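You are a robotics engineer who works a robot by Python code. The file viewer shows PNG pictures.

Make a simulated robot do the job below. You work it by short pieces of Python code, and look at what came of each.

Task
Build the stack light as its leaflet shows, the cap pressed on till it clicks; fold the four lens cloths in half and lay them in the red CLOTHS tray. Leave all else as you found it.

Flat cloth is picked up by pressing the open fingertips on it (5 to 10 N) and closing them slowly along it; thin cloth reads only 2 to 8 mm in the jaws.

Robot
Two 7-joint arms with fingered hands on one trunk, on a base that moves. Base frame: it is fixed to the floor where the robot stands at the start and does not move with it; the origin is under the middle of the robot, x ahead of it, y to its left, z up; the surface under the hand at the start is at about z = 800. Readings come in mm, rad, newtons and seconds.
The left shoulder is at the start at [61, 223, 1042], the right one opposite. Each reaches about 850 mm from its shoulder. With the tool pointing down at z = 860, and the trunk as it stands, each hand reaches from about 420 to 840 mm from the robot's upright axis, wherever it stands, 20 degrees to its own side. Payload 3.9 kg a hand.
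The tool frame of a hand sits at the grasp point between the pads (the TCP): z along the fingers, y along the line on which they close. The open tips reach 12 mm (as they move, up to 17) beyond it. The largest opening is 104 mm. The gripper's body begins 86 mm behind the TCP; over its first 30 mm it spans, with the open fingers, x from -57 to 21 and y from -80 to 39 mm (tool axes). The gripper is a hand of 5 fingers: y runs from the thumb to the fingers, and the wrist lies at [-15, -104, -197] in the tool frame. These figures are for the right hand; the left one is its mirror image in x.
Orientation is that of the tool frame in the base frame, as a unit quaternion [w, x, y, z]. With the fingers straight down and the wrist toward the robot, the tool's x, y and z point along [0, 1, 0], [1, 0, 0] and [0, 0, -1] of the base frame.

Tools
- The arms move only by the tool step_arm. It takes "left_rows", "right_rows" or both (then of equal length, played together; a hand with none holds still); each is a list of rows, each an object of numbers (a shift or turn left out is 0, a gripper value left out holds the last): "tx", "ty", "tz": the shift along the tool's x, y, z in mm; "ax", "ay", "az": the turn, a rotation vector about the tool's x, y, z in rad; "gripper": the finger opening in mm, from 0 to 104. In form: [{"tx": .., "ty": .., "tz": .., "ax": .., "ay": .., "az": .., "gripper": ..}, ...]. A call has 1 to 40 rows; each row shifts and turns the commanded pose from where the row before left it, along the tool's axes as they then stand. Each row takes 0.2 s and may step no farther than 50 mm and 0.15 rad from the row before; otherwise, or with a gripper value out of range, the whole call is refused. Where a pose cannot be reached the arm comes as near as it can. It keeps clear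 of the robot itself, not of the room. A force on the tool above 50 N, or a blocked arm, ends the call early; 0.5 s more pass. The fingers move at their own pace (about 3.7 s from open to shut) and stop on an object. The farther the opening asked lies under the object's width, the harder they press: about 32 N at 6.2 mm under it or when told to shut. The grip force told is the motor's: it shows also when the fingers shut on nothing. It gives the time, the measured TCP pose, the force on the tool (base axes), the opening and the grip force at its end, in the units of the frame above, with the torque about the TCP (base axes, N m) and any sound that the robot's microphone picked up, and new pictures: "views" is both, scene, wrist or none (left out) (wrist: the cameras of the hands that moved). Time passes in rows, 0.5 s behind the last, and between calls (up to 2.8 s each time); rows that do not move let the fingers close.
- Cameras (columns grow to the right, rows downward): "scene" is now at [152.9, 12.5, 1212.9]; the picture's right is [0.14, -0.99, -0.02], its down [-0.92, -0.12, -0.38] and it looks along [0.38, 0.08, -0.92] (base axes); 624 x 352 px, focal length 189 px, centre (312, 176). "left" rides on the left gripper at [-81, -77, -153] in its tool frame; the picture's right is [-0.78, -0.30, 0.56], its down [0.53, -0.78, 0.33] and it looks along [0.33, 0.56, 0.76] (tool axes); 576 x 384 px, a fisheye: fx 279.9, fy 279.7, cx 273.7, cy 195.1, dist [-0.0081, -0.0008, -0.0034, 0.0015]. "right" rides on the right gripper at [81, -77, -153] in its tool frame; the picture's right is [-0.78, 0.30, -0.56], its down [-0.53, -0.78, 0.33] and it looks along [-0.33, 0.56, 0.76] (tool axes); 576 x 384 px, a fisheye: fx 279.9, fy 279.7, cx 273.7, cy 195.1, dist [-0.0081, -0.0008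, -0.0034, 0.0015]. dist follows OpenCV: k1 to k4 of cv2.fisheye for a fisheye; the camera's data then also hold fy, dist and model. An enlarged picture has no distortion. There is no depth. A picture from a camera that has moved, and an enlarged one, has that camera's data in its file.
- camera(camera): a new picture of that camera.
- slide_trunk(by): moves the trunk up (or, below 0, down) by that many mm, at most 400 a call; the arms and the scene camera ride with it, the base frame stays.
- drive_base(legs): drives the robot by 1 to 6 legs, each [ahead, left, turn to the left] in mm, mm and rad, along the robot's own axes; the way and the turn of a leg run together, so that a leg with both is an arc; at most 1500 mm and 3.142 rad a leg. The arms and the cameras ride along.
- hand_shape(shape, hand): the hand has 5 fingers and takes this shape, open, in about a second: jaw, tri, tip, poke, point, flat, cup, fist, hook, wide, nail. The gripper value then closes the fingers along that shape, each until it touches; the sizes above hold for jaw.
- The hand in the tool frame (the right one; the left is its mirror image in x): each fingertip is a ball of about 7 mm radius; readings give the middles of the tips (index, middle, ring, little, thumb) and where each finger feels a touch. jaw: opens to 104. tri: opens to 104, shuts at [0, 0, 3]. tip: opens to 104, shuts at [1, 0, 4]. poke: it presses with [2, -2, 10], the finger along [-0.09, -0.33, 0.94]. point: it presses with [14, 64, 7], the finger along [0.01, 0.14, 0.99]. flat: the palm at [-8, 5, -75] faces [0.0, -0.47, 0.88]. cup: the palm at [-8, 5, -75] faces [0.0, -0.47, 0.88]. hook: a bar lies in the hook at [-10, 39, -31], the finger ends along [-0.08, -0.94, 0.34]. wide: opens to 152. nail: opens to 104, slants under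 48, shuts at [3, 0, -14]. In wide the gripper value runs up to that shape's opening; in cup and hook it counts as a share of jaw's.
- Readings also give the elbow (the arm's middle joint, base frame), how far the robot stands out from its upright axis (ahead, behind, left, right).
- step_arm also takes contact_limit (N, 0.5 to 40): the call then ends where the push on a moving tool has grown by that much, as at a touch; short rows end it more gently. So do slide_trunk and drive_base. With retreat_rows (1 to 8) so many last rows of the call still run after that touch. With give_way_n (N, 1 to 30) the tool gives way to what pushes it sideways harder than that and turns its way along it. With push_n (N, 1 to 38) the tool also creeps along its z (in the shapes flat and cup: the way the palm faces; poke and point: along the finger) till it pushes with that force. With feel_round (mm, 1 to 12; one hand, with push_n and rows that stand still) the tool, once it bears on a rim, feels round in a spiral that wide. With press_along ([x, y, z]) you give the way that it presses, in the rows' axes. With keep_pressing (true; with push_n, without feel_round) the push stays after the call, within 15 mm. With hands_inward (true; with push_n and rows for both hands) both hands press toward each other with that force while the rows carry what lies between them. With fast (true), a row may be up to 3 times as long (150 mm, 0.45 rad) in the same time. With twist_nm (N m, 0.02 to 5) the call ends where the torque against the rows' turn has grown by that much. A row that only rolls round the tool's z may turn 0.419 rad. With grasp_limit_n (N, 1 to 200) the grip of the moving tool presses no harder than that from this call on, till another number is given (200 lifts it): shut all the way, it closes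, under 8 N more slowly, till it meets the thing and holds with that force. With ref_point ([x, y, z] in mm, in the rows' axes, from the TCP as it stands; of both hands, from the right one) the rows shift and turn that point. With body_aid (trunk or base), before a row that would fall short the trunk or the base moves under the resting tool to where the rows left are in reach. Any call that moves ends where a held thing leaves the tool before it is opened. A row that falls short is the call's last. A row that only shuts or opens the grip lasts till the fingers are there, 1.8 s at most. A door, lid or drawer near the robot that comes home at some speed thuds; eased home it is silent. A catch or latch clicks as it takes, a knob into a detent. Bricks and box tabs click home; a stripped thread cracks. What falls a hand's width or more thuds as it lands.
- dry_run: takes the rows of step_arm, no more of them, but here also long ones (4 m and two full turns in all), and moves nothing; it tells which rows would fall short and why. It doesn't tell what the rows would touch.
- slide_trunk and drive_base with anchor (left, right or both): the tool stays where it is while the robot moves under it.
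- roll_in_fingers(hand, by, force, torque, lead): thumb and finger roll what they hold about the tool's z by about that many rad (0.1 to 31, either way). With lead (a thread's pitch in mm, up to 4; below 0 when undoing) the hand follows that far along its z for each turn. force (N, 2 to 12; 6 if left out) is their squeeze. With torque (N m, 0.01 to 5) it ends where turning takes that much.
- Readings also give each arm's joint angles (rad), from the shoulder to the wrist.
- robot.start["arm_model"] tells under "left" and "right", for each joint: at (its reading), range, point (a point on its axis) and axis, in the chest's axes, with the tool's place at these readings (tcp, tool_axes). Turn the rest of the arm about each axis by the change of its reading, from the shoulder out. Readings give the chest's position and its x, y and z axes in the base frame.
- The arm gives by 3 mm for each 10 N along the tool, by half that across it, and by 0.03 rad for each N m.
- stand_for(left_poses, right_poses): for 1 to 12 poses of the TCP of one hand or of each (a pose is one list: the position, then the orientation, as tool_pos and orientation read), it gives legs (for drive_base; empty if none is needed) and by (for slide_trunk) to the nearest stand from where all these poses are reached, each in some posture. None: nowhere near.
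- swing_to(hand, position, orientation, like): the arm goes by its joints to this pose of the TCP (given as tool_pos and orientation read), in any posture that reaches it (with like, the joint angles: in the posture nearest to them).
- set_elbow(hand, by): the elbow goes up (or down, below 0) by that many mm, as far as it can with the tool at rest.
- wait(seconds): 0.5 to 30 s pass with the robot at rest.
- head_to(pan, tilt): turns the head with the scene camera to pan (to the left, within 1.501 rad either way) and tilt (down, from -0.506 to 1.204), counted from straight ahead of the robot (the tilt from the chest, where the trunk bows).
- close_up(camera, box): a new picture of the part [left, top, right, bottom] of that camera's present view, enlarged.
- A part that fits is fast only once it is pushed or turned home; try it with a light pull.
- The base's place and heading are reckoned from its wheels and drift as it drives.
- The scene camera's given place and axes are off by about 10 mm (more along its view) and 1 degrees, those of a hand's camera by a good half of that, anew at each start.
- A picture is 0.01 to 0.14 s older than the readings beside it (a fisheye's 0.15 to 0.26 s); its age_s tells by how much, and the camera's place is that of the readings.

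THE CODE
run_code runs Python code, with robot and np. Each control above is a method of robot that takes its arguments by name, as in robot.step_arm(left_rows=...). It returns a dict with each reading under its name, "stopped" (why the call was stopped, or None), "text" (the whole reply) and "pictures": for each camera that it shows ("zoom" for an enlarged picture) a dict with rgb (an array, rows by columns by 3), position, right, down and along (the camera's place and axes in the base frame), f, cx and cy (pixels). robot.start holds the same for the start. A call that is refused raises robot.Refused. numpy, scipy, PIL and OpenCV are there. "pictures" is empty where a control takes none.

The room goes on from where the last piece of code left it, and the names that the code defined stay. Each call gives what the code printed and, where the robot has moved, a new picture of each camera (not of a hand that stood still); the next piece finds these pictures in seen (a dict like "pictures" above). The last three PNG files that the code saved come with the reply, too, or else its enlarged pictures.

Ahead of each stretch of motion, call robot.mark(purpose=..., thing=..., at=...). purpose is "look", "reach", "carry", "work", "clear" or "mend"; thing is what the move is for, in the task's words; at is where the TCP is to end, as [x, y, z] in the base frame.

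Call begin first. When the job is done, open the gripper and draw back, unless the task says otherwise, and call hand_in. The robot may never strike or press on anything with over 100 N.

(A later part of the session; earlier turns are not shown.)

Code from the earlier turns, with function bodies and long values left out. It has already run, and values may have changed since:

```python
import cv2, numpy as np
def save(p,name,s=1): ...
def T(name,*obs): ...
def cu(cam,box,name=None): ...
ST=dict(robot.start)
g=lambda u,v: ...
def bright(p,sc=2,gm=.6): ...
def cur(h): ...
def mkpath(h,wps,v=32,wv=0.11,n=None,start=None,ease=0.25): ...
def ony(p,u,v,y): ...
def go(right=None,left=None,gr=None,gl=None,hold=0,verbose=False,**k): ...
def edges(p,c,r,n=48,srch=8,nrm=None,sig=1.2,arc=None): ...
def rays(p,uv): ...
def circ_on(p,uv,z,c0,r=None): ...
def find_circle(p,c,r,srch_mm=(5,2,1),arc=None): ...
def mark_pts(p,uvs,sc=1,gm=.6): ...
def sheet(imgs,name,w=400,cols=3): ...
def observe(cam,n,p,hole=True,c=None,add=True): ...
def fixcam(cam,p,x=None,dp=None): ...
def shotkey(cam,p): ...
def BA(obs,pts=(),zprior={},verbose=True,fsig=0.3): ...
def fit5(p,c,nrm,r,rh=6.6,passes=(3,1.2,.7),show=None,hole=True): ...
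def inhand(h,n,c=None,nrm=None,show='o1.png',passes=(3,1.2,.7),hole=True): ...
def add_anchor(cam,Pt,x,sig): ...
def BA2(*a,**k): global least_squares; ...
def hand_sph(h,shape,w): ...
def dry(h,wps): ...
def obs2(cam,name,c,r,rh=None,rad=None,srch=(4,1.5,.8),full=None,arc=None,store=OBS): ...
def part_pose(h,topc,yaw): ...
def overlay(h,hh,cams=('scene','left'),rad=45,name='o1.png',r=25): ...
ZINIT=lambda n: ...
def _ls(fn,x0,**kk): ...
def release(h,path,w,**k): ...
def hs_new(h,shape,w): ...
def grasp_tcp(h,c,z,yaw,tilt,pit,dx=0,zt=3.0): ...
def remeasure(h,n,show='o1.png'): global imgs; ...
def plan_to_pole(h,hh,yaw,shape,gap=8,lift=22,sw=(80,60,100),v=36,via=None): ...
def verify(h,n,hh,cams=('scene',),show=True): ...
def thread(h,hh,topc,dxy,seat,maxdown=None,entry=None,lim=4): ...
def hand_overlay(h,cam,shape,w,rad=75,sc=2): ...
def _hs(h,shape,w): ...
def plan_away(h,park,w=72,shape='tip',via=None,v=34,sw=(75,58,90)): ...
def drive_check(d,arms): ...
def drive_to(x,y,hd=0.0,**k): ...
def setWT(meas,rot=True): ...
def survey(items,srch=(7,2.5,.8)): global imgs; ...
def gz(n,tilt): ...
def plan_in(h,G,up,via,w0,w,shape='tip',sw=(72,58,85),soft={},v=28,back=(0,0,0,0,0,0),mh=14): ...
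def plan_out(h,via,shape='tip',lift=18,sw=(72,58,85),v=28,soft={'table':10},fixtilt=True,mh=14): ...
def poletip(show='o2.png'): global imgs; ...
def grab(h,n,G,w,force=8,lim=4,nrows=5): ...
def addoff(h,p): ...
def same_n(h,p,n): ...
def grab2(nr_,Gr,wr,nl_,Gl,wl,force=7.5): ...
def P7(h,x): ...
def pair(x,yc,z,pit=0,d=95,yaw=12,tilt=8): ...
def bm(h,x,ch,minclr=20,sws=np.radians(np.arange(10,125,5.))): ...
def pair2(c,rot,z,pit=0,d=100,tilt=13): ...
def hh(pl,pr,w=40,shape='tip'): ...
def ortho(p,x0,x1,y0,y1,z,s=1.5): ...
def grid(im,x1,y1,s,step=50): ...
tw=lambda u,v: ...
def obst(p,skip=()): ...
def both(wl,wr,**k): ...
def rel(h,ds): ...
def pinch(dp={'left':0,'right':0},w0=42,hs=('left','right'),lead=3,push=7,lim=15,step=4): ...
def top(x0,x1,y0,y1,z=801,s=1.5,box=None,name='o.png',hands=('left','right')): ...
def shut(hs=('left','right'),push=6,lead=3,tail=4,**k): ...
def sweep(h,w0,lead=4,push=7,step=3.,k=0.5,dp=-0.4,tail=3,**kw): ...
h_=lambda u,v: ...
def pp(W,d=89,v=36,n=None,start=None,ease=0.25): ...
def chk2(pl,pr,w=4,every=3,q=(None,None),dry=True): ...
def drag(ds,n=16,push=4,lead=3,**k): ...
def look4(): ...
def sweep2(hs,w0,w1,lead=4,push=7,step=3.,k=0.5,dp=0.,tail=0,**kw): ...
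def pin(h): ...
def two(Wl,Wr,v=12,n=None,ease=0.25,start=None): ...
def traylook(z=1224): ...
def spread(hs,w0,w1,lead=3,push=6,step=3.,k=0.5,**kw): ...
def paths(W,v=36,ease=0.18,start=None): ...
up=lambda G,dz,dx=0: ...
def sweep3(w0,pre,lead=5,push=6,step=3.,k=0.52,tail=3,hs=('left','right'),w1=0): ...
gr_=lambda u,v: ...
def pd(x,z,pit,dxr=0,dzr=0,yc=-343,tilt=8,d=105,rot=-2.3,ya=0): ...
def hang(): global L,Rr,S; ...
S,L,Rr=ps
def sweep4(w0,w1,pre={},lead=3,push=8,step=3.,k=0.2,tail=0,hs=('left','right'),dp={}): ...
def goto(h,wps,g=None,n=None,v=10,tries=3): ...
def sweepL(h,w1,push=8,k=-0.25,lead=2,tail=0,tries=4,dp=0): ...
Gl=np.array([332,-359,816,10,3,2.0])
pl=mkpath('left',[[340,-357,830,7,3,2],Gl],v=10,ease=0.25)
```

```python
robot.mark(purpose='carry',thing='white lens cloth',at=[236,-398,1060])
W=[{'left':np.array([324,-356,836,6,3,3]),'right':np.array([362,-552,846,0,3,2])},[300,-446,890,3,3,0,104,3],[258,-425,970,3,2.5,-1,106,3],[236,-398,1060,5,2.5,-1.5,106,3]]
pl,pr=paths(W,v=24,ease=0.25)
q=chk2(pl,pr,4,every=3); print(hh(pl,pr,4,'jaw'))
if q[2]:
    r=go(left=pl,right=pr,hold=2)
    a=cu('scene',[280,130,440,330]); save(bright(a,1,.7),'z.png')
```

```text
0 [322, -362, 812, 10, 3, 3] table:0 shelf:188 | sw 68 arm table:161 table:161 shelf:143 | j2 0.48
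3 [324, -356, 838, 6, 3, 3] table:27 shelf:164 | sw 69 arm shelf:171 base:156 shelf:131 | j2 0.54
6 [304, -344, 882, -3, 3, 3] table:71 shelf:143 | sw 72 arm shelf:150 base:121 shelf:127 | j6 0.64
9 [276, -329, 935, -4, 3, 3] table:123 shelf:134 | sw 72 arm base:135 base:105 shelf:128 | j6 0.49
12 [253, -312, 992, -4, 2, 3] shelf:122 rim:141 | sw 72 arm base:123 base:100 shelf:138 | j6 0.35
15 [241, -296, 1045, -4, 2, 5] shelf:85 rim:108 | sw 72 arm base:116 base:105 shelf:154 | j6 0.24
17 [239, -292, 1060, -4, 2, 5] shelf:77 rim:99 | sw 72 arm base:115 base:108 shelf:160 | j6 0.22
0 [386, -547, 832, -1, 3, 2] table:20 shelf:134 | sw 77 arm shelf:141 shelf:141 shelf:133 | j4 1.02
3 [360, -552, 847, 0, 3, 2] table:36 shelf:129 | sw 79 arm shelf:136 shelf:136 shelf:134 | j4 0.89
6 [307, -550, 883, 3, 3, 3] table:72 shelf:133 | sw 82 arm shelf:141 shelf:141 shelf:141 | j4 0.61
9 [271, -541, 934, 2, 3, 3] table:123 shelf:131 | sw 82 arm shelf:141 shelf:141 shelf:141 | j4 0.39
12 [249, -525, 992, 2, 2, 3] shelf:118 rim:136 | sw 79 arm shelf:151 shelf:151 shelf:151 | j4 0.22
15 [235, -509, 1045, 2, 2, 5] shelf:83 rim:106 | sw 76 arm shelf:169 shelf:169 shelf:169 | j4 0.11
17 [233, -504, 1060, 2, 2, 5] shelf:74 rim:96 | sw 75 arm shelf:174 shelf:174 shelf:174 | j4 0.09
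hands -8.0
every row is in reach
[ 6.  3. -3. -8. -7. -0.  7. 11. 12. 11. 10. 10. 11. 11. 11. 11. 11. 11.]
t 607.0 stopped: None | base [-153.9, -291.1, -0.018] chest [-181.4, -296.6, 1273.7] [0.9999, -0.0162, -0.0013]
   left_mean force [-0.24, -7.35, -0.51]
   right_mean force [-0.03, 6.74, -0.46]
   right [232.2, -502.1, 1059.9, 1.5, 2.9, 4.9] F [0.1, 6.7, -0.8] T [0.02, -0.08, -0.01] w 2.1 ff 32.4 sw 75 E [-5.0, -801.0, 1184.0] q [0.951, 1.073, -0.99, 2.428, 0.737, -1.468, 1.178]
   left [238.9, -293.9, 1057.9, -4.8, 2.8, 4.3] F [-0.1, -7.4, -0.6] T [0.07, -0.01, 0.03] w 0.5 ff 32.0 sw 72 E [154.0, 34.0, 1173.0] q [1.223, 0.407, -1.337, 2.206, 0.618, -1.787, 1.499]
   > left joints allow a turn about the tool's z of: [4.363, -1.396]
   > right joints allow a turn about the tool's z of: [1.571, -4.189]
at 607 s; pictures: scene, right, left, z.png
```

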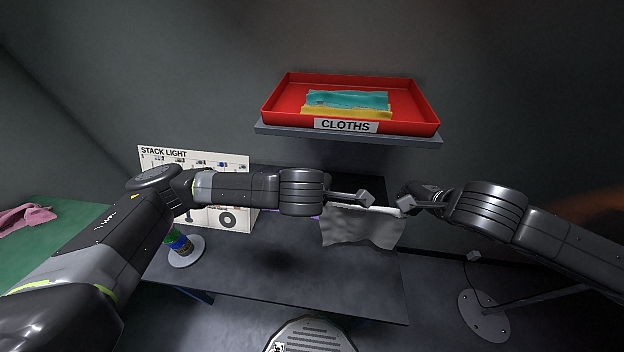

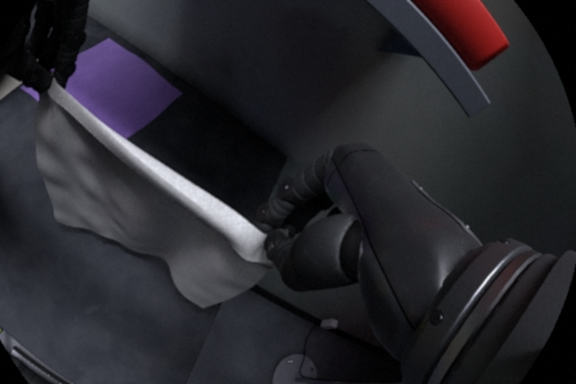

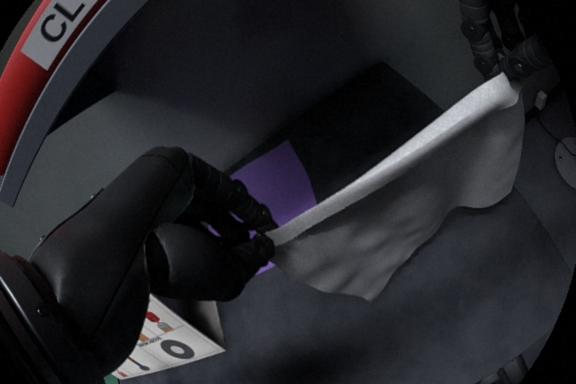

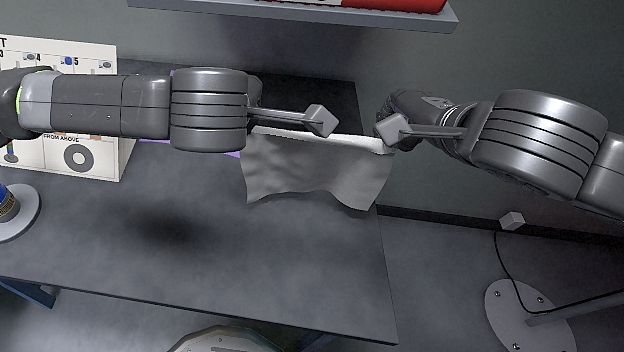

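```python
print(ST['clock'],cur('left').round(1),cur('right').round(1),ST['left_grip_width'],ST['right_grip_width'])
k=dict(tilt=2.5,d=101.5,ya=3.5)
W=[pd(252,1135,11,0,-4,-368,**k),pd(268,1255,24,0,-8,-350,**k),pd(283,1370,32,0,-10,-345,**k),pd(294,1480,33,0,-10,-344,**k),pd(325,1520,32,0,-10,-343,**k),pd(372,1508,30,0,-10,-342,**k)]
pl,pr=paths(W,v=30,ease=0.18)
print(len(pl))
q=chk2(pl,pr,4,every=3); print(hh(pl,pr,4,'jaw'))
```

```text
607.0 [ 238.9 -293.9 1057.9   -4.8    2.8    4.3] [ 232.2 -502.1 1059.9    1.5    2.9    4.9] 0.5 2.1
23
0 [239, -294, 1058, -5, 3, 4] shelf:78 rim:99 | sw 72 arm base:116 base:106 shelf:158 | j6 0.23
3 [248, -278, 1096, -5, 3, 7] shelf:52 rim:70 | sw 73 arm base:107 base:112 rim:173 | j6 0.21
6 [262, -259, 1175, -6, 2, 15] shelf:30 rim:39 | sw 74 arm base:111 base:139 rim:202 | j6 0.18
9 [273, -248, 1259, -6, 2, 24] rim:50 shelf:58 | sw 75 arm base:138 base:176 rim:237 | j6 0.15
12 [284, -244, 1342, -6, 2, 31] rim:89 shelf:121 | sw 75 arm shelf:134 base:217 rim:271 | j6 0.16
15 [292, -243, 1428, -6, 2, 33] rim:163 shelf:198 | sw 74 arm shelf:139 shelf:234 rim:311 | j6 0.16
18 [313, -242, 1510, -6, 2, 33] rim:237 shelf:275 | sw 72 arm rim:165 rim:249 rim:340 | j6 0.21
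21 [368, -241, 1512, -6, 2, 30] rim:237 wall:249 | sw 68 arm rim:164 rim:238 rim:317 | j6 0.32
22 [376, -241, 1508, -6, 2, 30] rim:233 wall:241 | sw 68 arm rim:162 rim:235 rim:312 | j6 0.34
0 [232, -502, 1060, 2, 3, 5] shelf:75 rim:97 | sw 75 arm shelf:175 shelf:175 shelf:175 | j4 0.09
3 [241, -483, 1095, 1, 3, 8] shelf:52 rim:70 | sw 71 arm shelf:181 shelf:181 shelf:181 | j4 0.09
6 [254, -461, 1170, 1, 2, 15] shelf:30 rim:39 | sw 68 arm shelf:190 shelf:202 rim:204 | j4 0.08
9 [264, -451, 1251, 1, 2, 24] rim:48 shelf:53 | sw 67 arm shelf:176 shelf:213 rim:237 | j4 0.11
12 [276, -447, 1332, 1, 2, 31] rim:81 shelf:112 | sw 65 arm shelf:140 rim:222 rim:266 | j6 0.16
15 [283, -446, 1418, 1, 2, 33] rim:153 shelf:188 | sw 63 arm shelf:124 shelf:221 rim:301 | j6 0.13
18 [305, -445, 1500, 1, 2, 33] rim:227 shelf:265 | sw 60 arm rim:142 rim:228 rim:324 | j6 0.15
21 [360, -444, 1502, 1, 2, 30] rim:227 wall:252 | sw 59 arm rim:139 rim:214 rim:300 | j6 0.26
22 [368, -443, 1498, 1, 2, 30] rim:223 wall:244 | sw 59 arm rim:137 rim:211 rim:295 | j6 0.28
hands 6.0
every row is in reach
[10.  9.  8.  7.  6.  6.  7.  8.  9. 10. 11. 11. 12. 12. 12. 12. 12. 12.
 12. 12. 12. 12. 11.]
at 609 s; pictures: scene
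```

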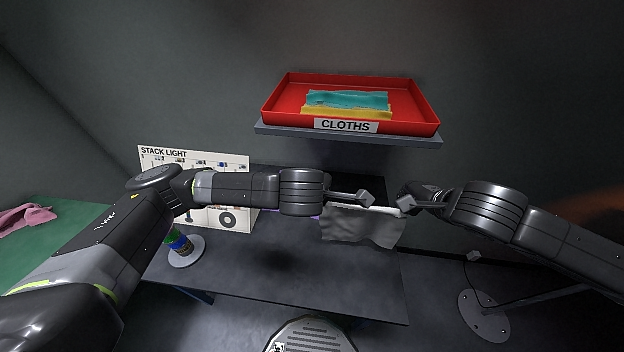

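```python
robot.mark(purpose='carry',thing='white lens cloth',at=[372,-342,1503])
r=go(left=pl,right=pr,hold=4)
hang()
```

```text
t 614.5 stopped: None | base [-153.9, -291.1, -0.018] chest [-180.6, -295.7, 1273.1] [0.9999, -0.0162, -0.0019]
   left_mean force [0.16, -2.89, -0.51]
   right_mean force [-0.3, 2.46, 0.12]
   right [367.6, -442.8, 1498.5, 1.3, 2.2, 30.1] F [-0.4, 2.4, 0.2] T [0.05, -0.04, 0.04] w 2.1 ff 31.9 sw 66 E [117.0, -670.0, 1398.0] q [1.97, 0.513, -0.934, 1.569, 0.955, -1.674, 0.799]
   left [374.1, -240.4, 1509.4, -6.2, 2.2, 30.5] F [0.0, -2.9, -0.7] T [0.02, -0.03, 0.02] w 0.0 ff 31.9 sw 75 E [135.0, 24.0, 1426.0] q [2.047, 0.367, -1.03, 1.464, 0.97, -1.614, 0.864]
   > left joints allow a turn about the tool's z of: [1.745, -1.571]
   > right joints allow a turn about the tool's z of: [1.92, -1.92]
at 615 s; pictures: scene, right, left, o.png, z.png
```

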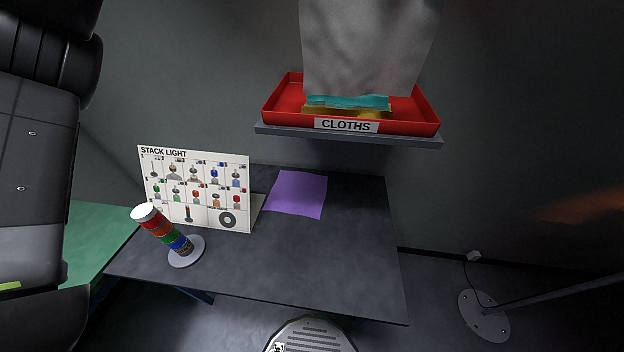

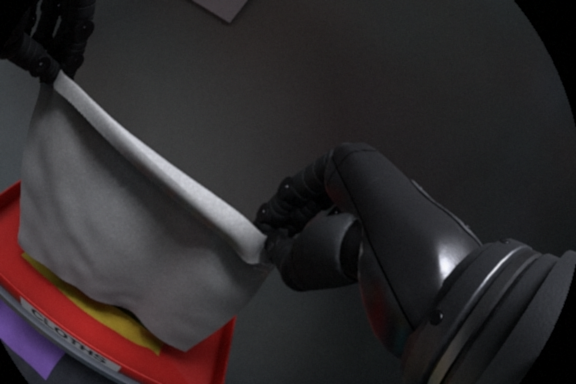

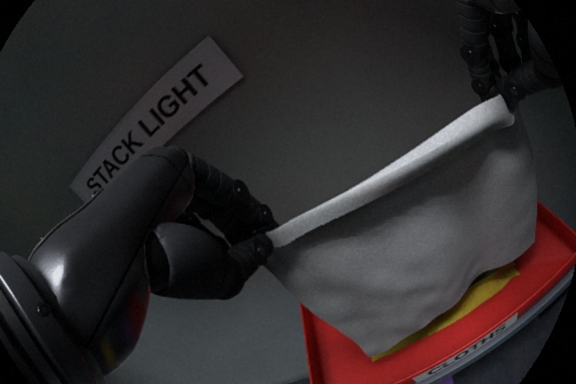

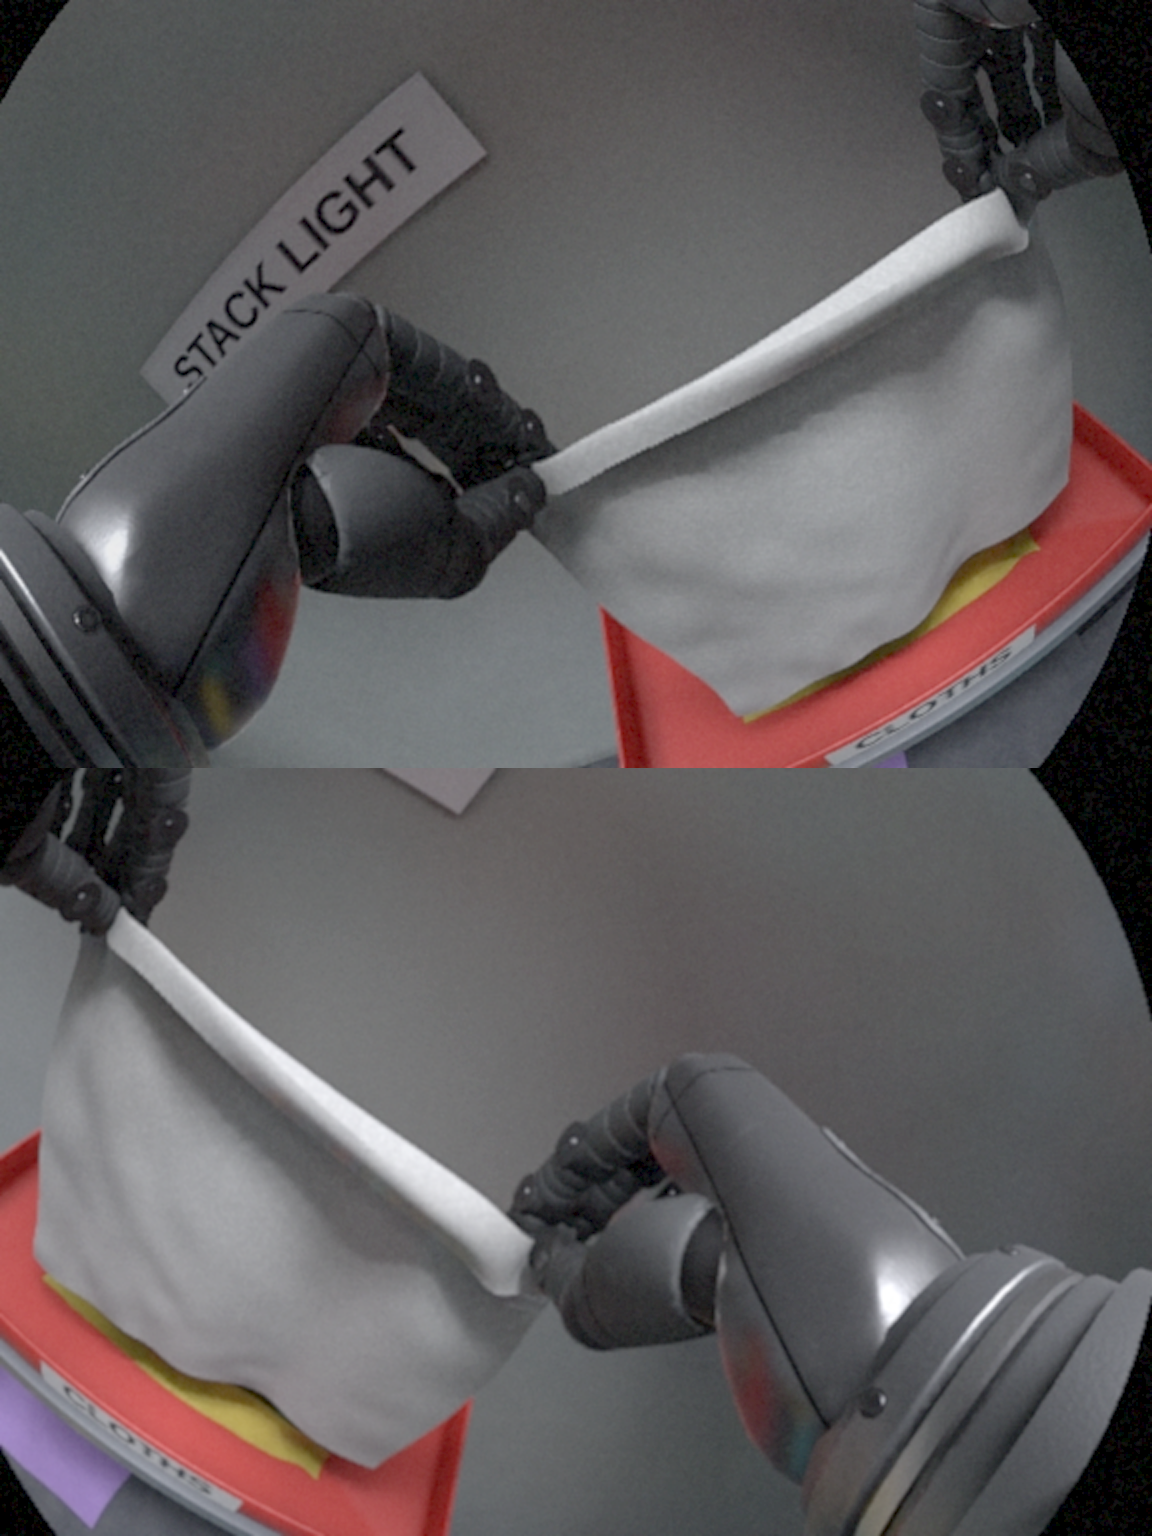

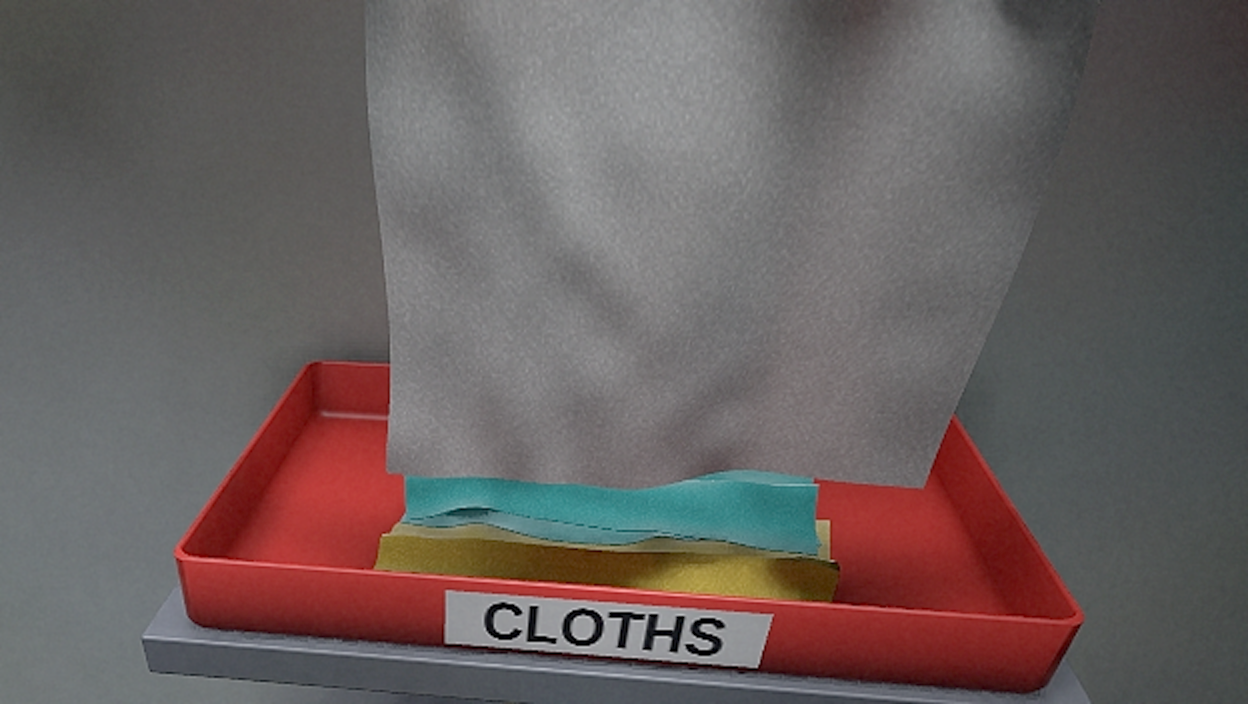

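```python
T('BL',(L,g(738,717)),(Rr,gr_(35,1252)),(S,g(386,471)))
T('BR',(L,g(1067,485)),(Rr,gr_(369,1468)),(S,g(923,489)))
print(pin('left'),pin('right'))
look4()
```

```text
BL [ 384. -228. 1292.] [1.1 1.2 0.6]
BR [ 378. -470. 1297.] [0.7 1.2 1.2]
[ 379.97810621 -240.97496191 1511.04898791] [ 375.07473897 -444.47550825 1501.9770245 ]
at 616 s; pictures: z.png
```

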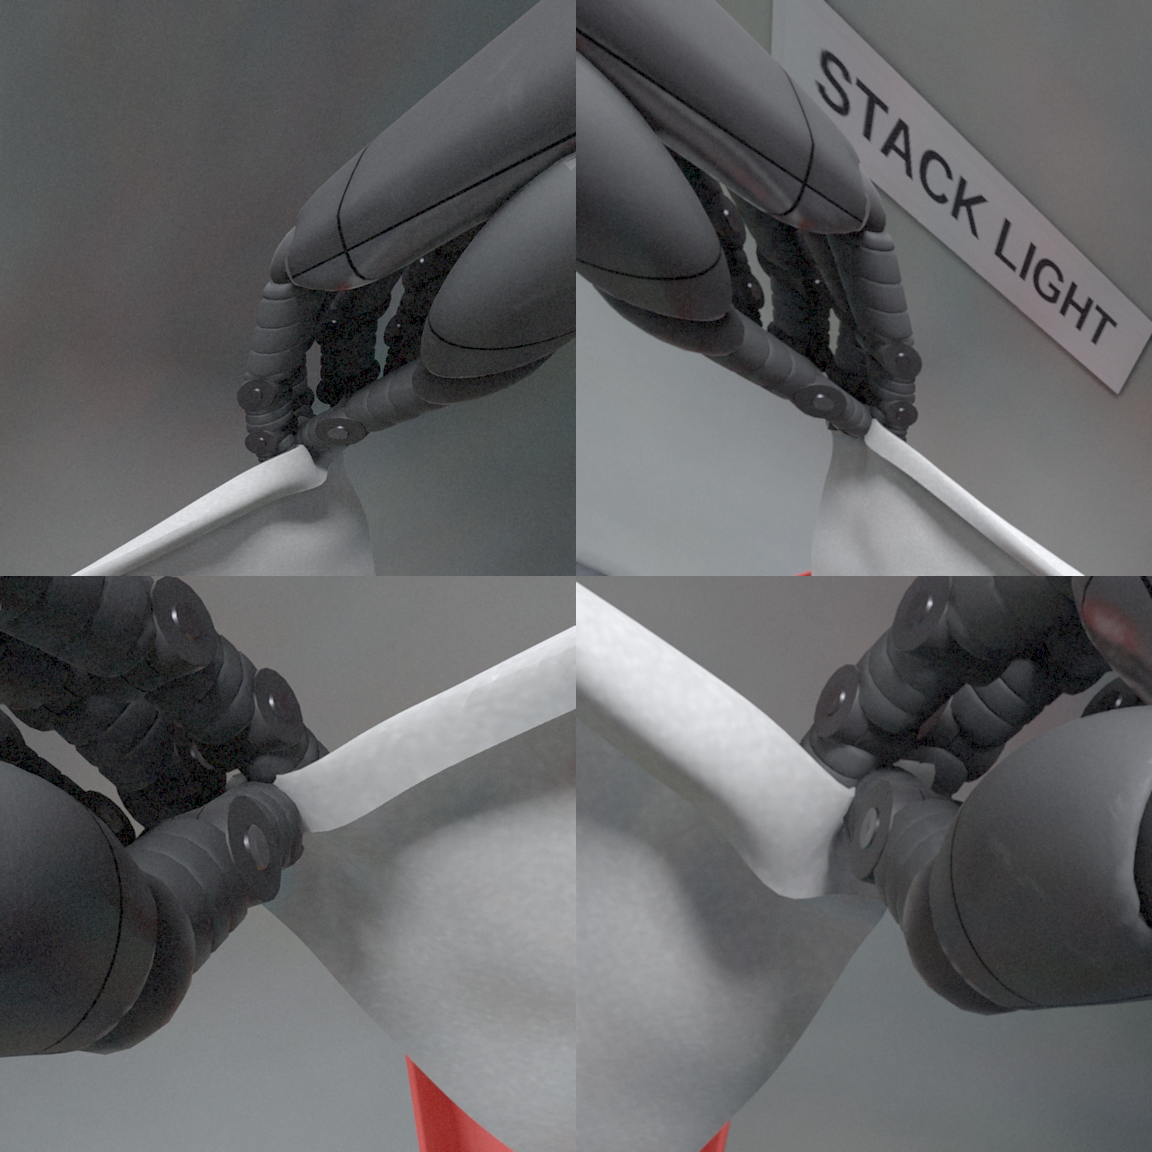

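```python
k=dict(tilt=2.5,d=101,ya=3.5)
W=[pd(376,1478,30,0,-13,-341,**k),pd(390,1452,30,0,-14,-341,**k),pd(425,1420,30,0,-14,-342,**k),pd(470,1380,29,0,-14,-343,**k),pd(515,1340,27,0,-14,-344,**k),pd(546,1314,24,0,-14,-345,**k),
   pd(545,1302,20,1,-13,-345,**k),pd(518,1296,13,5,-10,-344,**k),pd(478,1288,5,11,-5,-342,**k)]
pl,pr=paths(W,v=13,ease=0.1)
print(len(pl))
q=chk2(pl,pr,4,every=4)
robot.mark(purpose='work',thing='white lens cloth',at=[483,-342,1286])
if q[2]:
    go(left=pl,right=pr,hold=2)
    ps=traylook(1236)
```

```text
32
0 [374, -240, 1509, -6, 2, 31] rim:234 wall:243 | sw 75 arm rim:178 rim:256 rim:326 | j6 0.40
4 [380, -240, 1477, -6, 2, 30] rim:203 wall:237 | sw 75 arm rim:167 rim:247 rim:306 | j6 0.41
8 [407, -240, 1438, -6, 2, 30] rim:169 shelf:202 | sw 75 arm shelf:154 rim:223 rim:269 | j6 0.49
12 [445, -241, 1406, -6, 2, 30] rim:154 shelf:170 | sw 74 arm shelf:143 rim:192 rim:229 | j6 0.59
16 [482, -242, 1373, -6, 2, 29] rim:133 wall:133 | sw 74 arm rim:120 rim:159 rim:191 | j6 0.68
20 [519, -243, 1340, -6, 2, 27] wall:95 shelf:104 | sw 73 arm rim:97 rim:127 rim:156 | j2 0.74
24 [549, -244, 1304, -6, 2, 21] wall:59 shelf:69 | sw 72 arm rim:78 rim:103 rim:129 | j2 0.65
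28 [504, -242, 1292, -6, 2, 9] shelf:59 rim:71 | sw 71 arm rim:91 rim:118 rim:146 | j6 0.62
31 [482, -241, 1288, -6, 2, 5] shelf:56 rim:67 | sw 71 arm rim:94 rim:123 rim:152 | j6 0.54
0 [368, -443, 1498, 1, 2, 30] rim:223 wall:244 | sw 66 arm rim:152 rim:233 rim:309 | j6 0.34
4 [372, -442, 1464, 1, 2, 30] rim:190 shelf:228 | sw 66 arm rim:143 rim:226 rim:290 | j6 0.36
8 [399, -442, 1424, 1, 2, 30] rim:156 shelf:188 | sw 67 arm shelf:131 rim:204 rim:253 | j6 0.44
12 [437, -443, 1392, 1, 2, 30] rim:142 shelf:156 | sw 67 arm shelf:124 rim:174 rim:214 | j6 0.55
16 [474, -444, 1359, 1, 2, 29] rim:117 shelf:123 | sw 67 arm rim:103 rim:142 rim:176 | j6 0.65
20 [511, -445, 1326, 1, 2, 27] shelf:90 rim:92 | sw 67 arm rim:79 rim:110 rim:140 | j6 0.75
24 [542, -446, 1291, 1, 2, 21] shelf:56 wall:61 | sw 66 arm rim:59 rim:84 rim:113 | j6 0.79
28 [503, -444, 1284, 1, 2, 9] shelf:51 rim:62 | sw 66 arm rim:73 rim:102 rim:134 | j6 0.58
31 [485, -443, 1283, 1, 2, 5] shelf:51 rim:61 | sw 66 arm rim:78 rim:109 rim:141 | j6 0.51
hands 4.0
every row is in reach
t 623.0 stopped: None | base [-153.9, -291.1, -0.018] chest [-179.1, -295.8, 1272.9] [0.9999, -0.0162, -0.0031]
   left_mean force [0.24, -2.9, -0.59]
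   right_mean force [-0.6, 2.03, -0.25]
   right [485.7, -443.4, 1283.3, 1.2, 2.4, 5.1] F [-0.5, 2.1, -0.3] T [0.05, -0.11, 0.02] w 2.1 ff 32.4 sw 65 E [159.0, -633.0, 1316.0] q [1.679, 0.391, -1.058, 1.175, 0.998, -1.513, 0.635]
   left [481.5, -240.2, 1287.0, -5.7, 2.5, 4.5] F [0.7, -2.7, -0.4] T [0.04, 0.06, 0.0] w 0.0 ff 31.8 sw 71 E [177.0, -9.0, 1335.0] q [1.74, 0.267, -1.148, 1.119, 1.051, -1.487, 0.705]
   > left joints allow a turn about the tool's z of: [1.222, -1.047]
   > right joints allow a turn about the tool's z of: [1.222, -1.222]
at 623 s; pictures: scene, right, left, z.png, o.png
```

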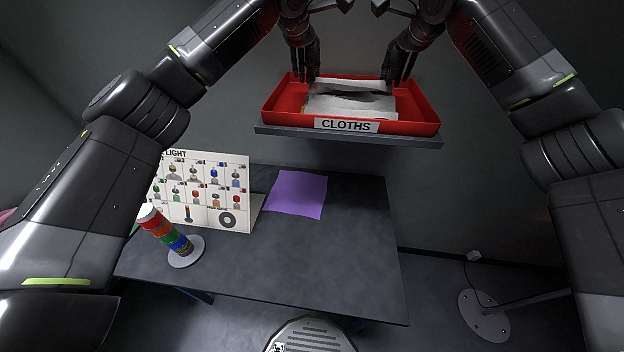

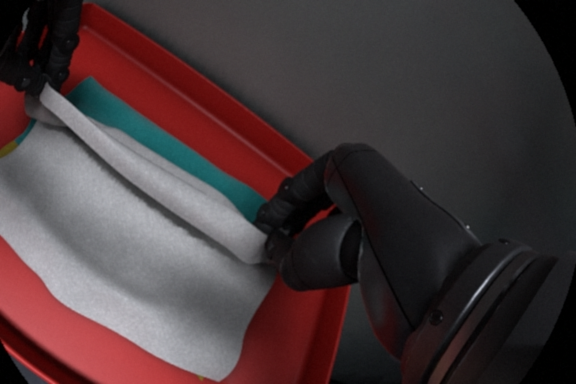

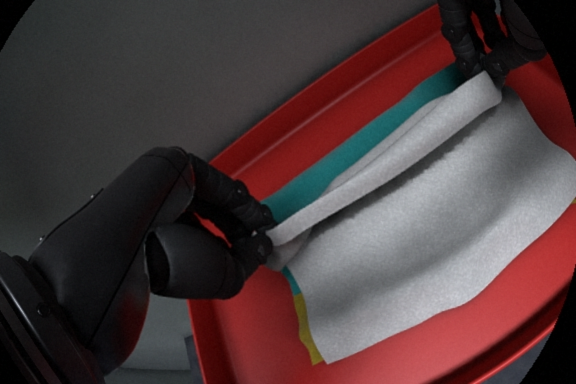

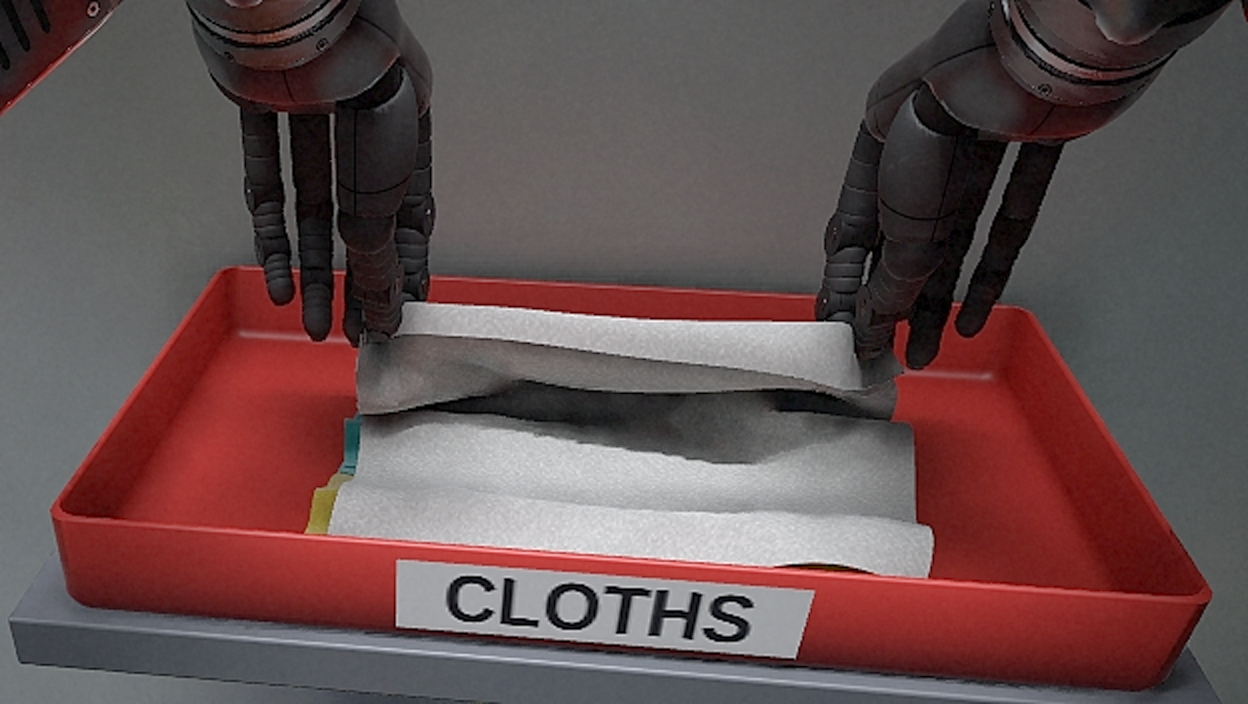

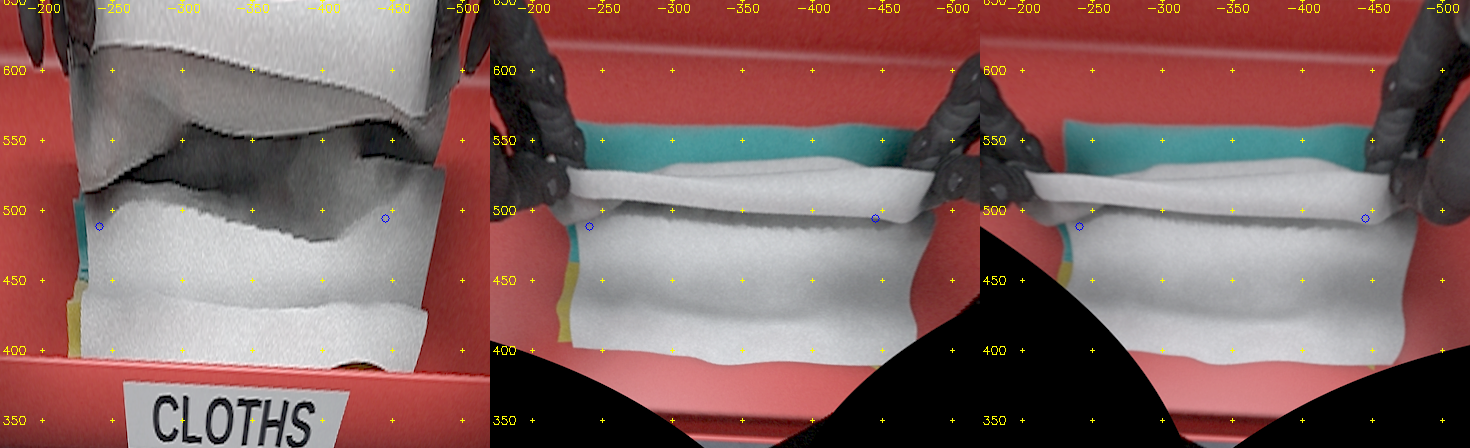

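```python
k=dict(tilt=2.5,d=100.5,ya=3.5)
W=[pd(448,1279,-1,10,-2,-341,**k),pd(420,1266,-6,9,0,-341,**k),pd(417,1257,-5,9,0,-341,**k)]
pl,pr=paths(W,v=9,ease=0.2)
q=chk2(pl,pr,4,every=4)
robot.mark(purpose='work',thing='white lens cloth',at=[421,-341,1257])
if q[2]:
    go(left=pl,right=pr,hold=2)
    ps=traylook(1236)
```

```text
0 [482, -240, 1287, -6, 3, 5] shelf:55 rim:66 | sw 71 arm rim:93 rim:123 rim:152 | j6 0.53
4 [459, -241, 1281, -6, 3, 0] shelf:49 rim:64 | sw 71 arm rim:95 rim:126 rim:156 | j6 0.45
8 [429, -241, 1270, -6, 2, -6] shelf:36 rim:56 | sw 71 arm rim:95 rim:127 rim:158 | j6 0.35
11 [421, -241, 1257, -6, 2, -5] shelf:23 rim:44 | sw 71 arm rim:91 rim:120 rim:150 | j6 0.35
0 [486, -443, 1283, 1, 2, 5] shelf:51 rim:61 | sw 65 arm rim:77 rim:108 rim:140 | j6 0.50
4 [461, -442, 1279, 1, 2, 0] shelf:46 rim:59 | sw 65 arm rim:80 rim:112 rim:146 | j6 0.41
8 [430, -441, 1270, 1, 2, -6] shelf:36 rim:54 | sw 65 arm rim:82 rim:115 rim:149 | j6 0.30
11 [422, -441, 1257, 1, 2, -5] shelf:23 rim:51 | sw 65 arm rim:78 rim:109 rim:142 | j6 0.31
hands -2.0
every row is in reach
t 625.9 stopped: None | base [-153.9, -291.1, -0.018] chest [-179.3, -295.7, 1272.9] [0.9999, -0.0162, -0.0029]
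   left_mean force [-0.15, -1.54, -0.61]
   right_mean force [-0.58, 0.91, -0.26]
   right [421.9, -441.5, 1257.1, 1.0, 2.6, -5.4] F [-0.6, 1.1, -0.2] T [0.02, -0.1, 0.0] w 2.1 ff 31.9 sw 65 E [153.0, -649.0, 1303.0] q [1.635, 0.445, -1.028, 1.342, 1.103, -1.716, 0.733]
   left [421.5, -239.9, 1256.7, -5.5, 2.5, -4.9] F [0.0, -1.6, -0.6] T [0.04, -0.04, 0.03] w 0.0 ff 32.4 sw 71 E [176.0, 8.0, 1320.0] q [1.689, 0.319, -1.124, 1.297, 1.134, -1.665, 0.81]
   > left joints allow a turn about the tool's z of: [1.571, -1.396]
   > right joints allow a turn about the tool's z of: [1.571, -1.571]
at 626 s; pictures: scene, right, left, z.png, o.png
```

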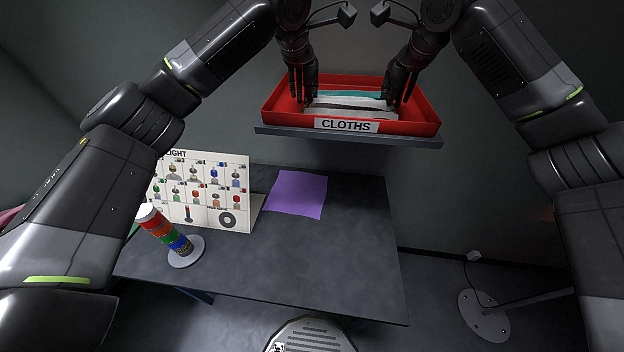

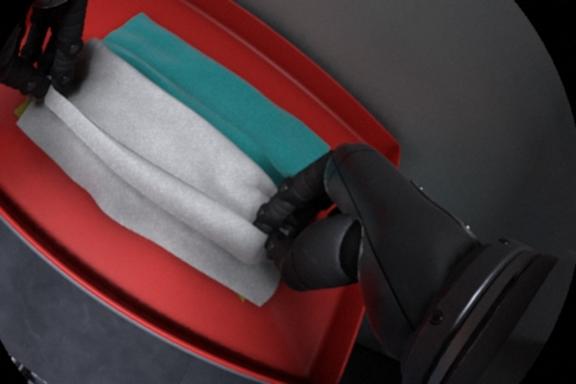

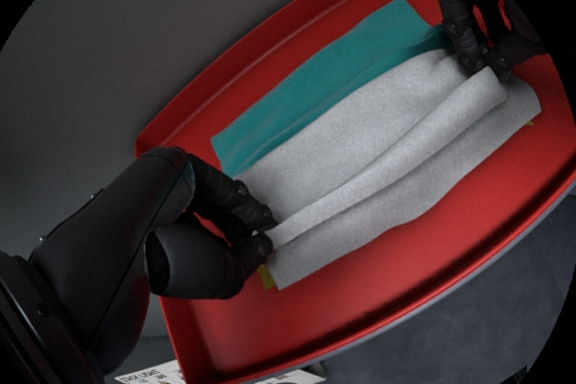

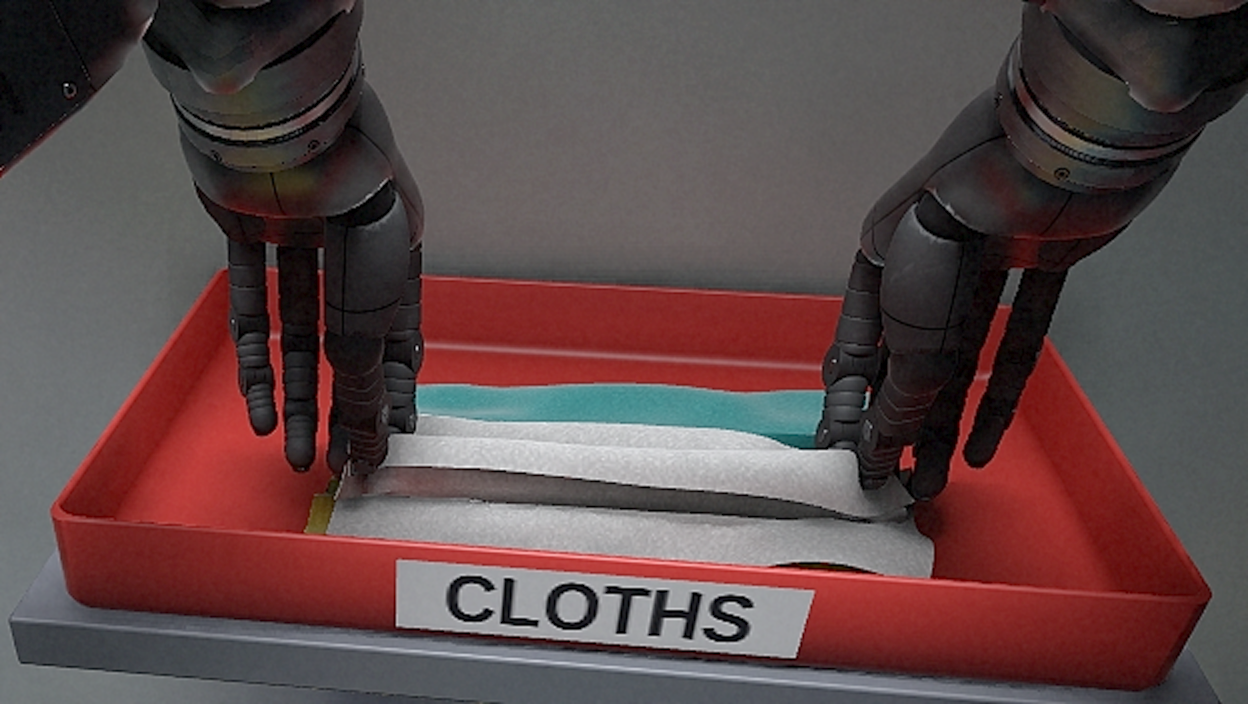

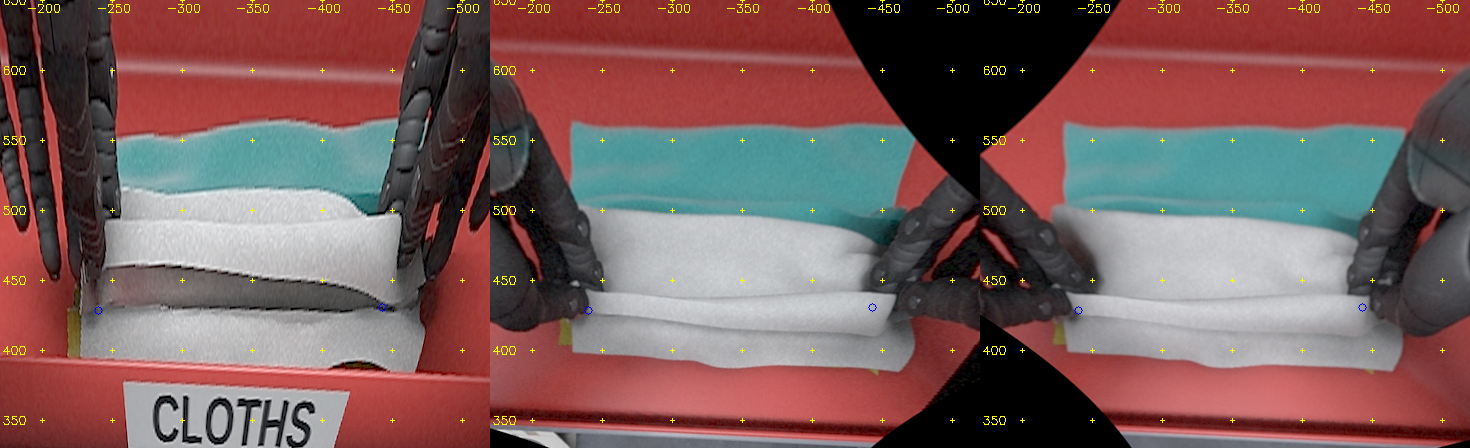

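```python
a=cu('left',[400,10,560,170]); b=cu('right',[190,150,350,320]); c=cu('right',[0,20,150,170]); d=cu('left',[190,150,350,320])
f=lambda p:cv2.resize(bright(p,1,.6),(576,576))
save(np.vstack([np.hstack([f(a),f(b)]),np.hstack([f(c),f(d)])]),'z.png')
e=cu('scene',[355,85,415,125]); save(bright(e,2,.6),'o.png')
```

```text
at 626 s; pictures: z.png, o.png
```

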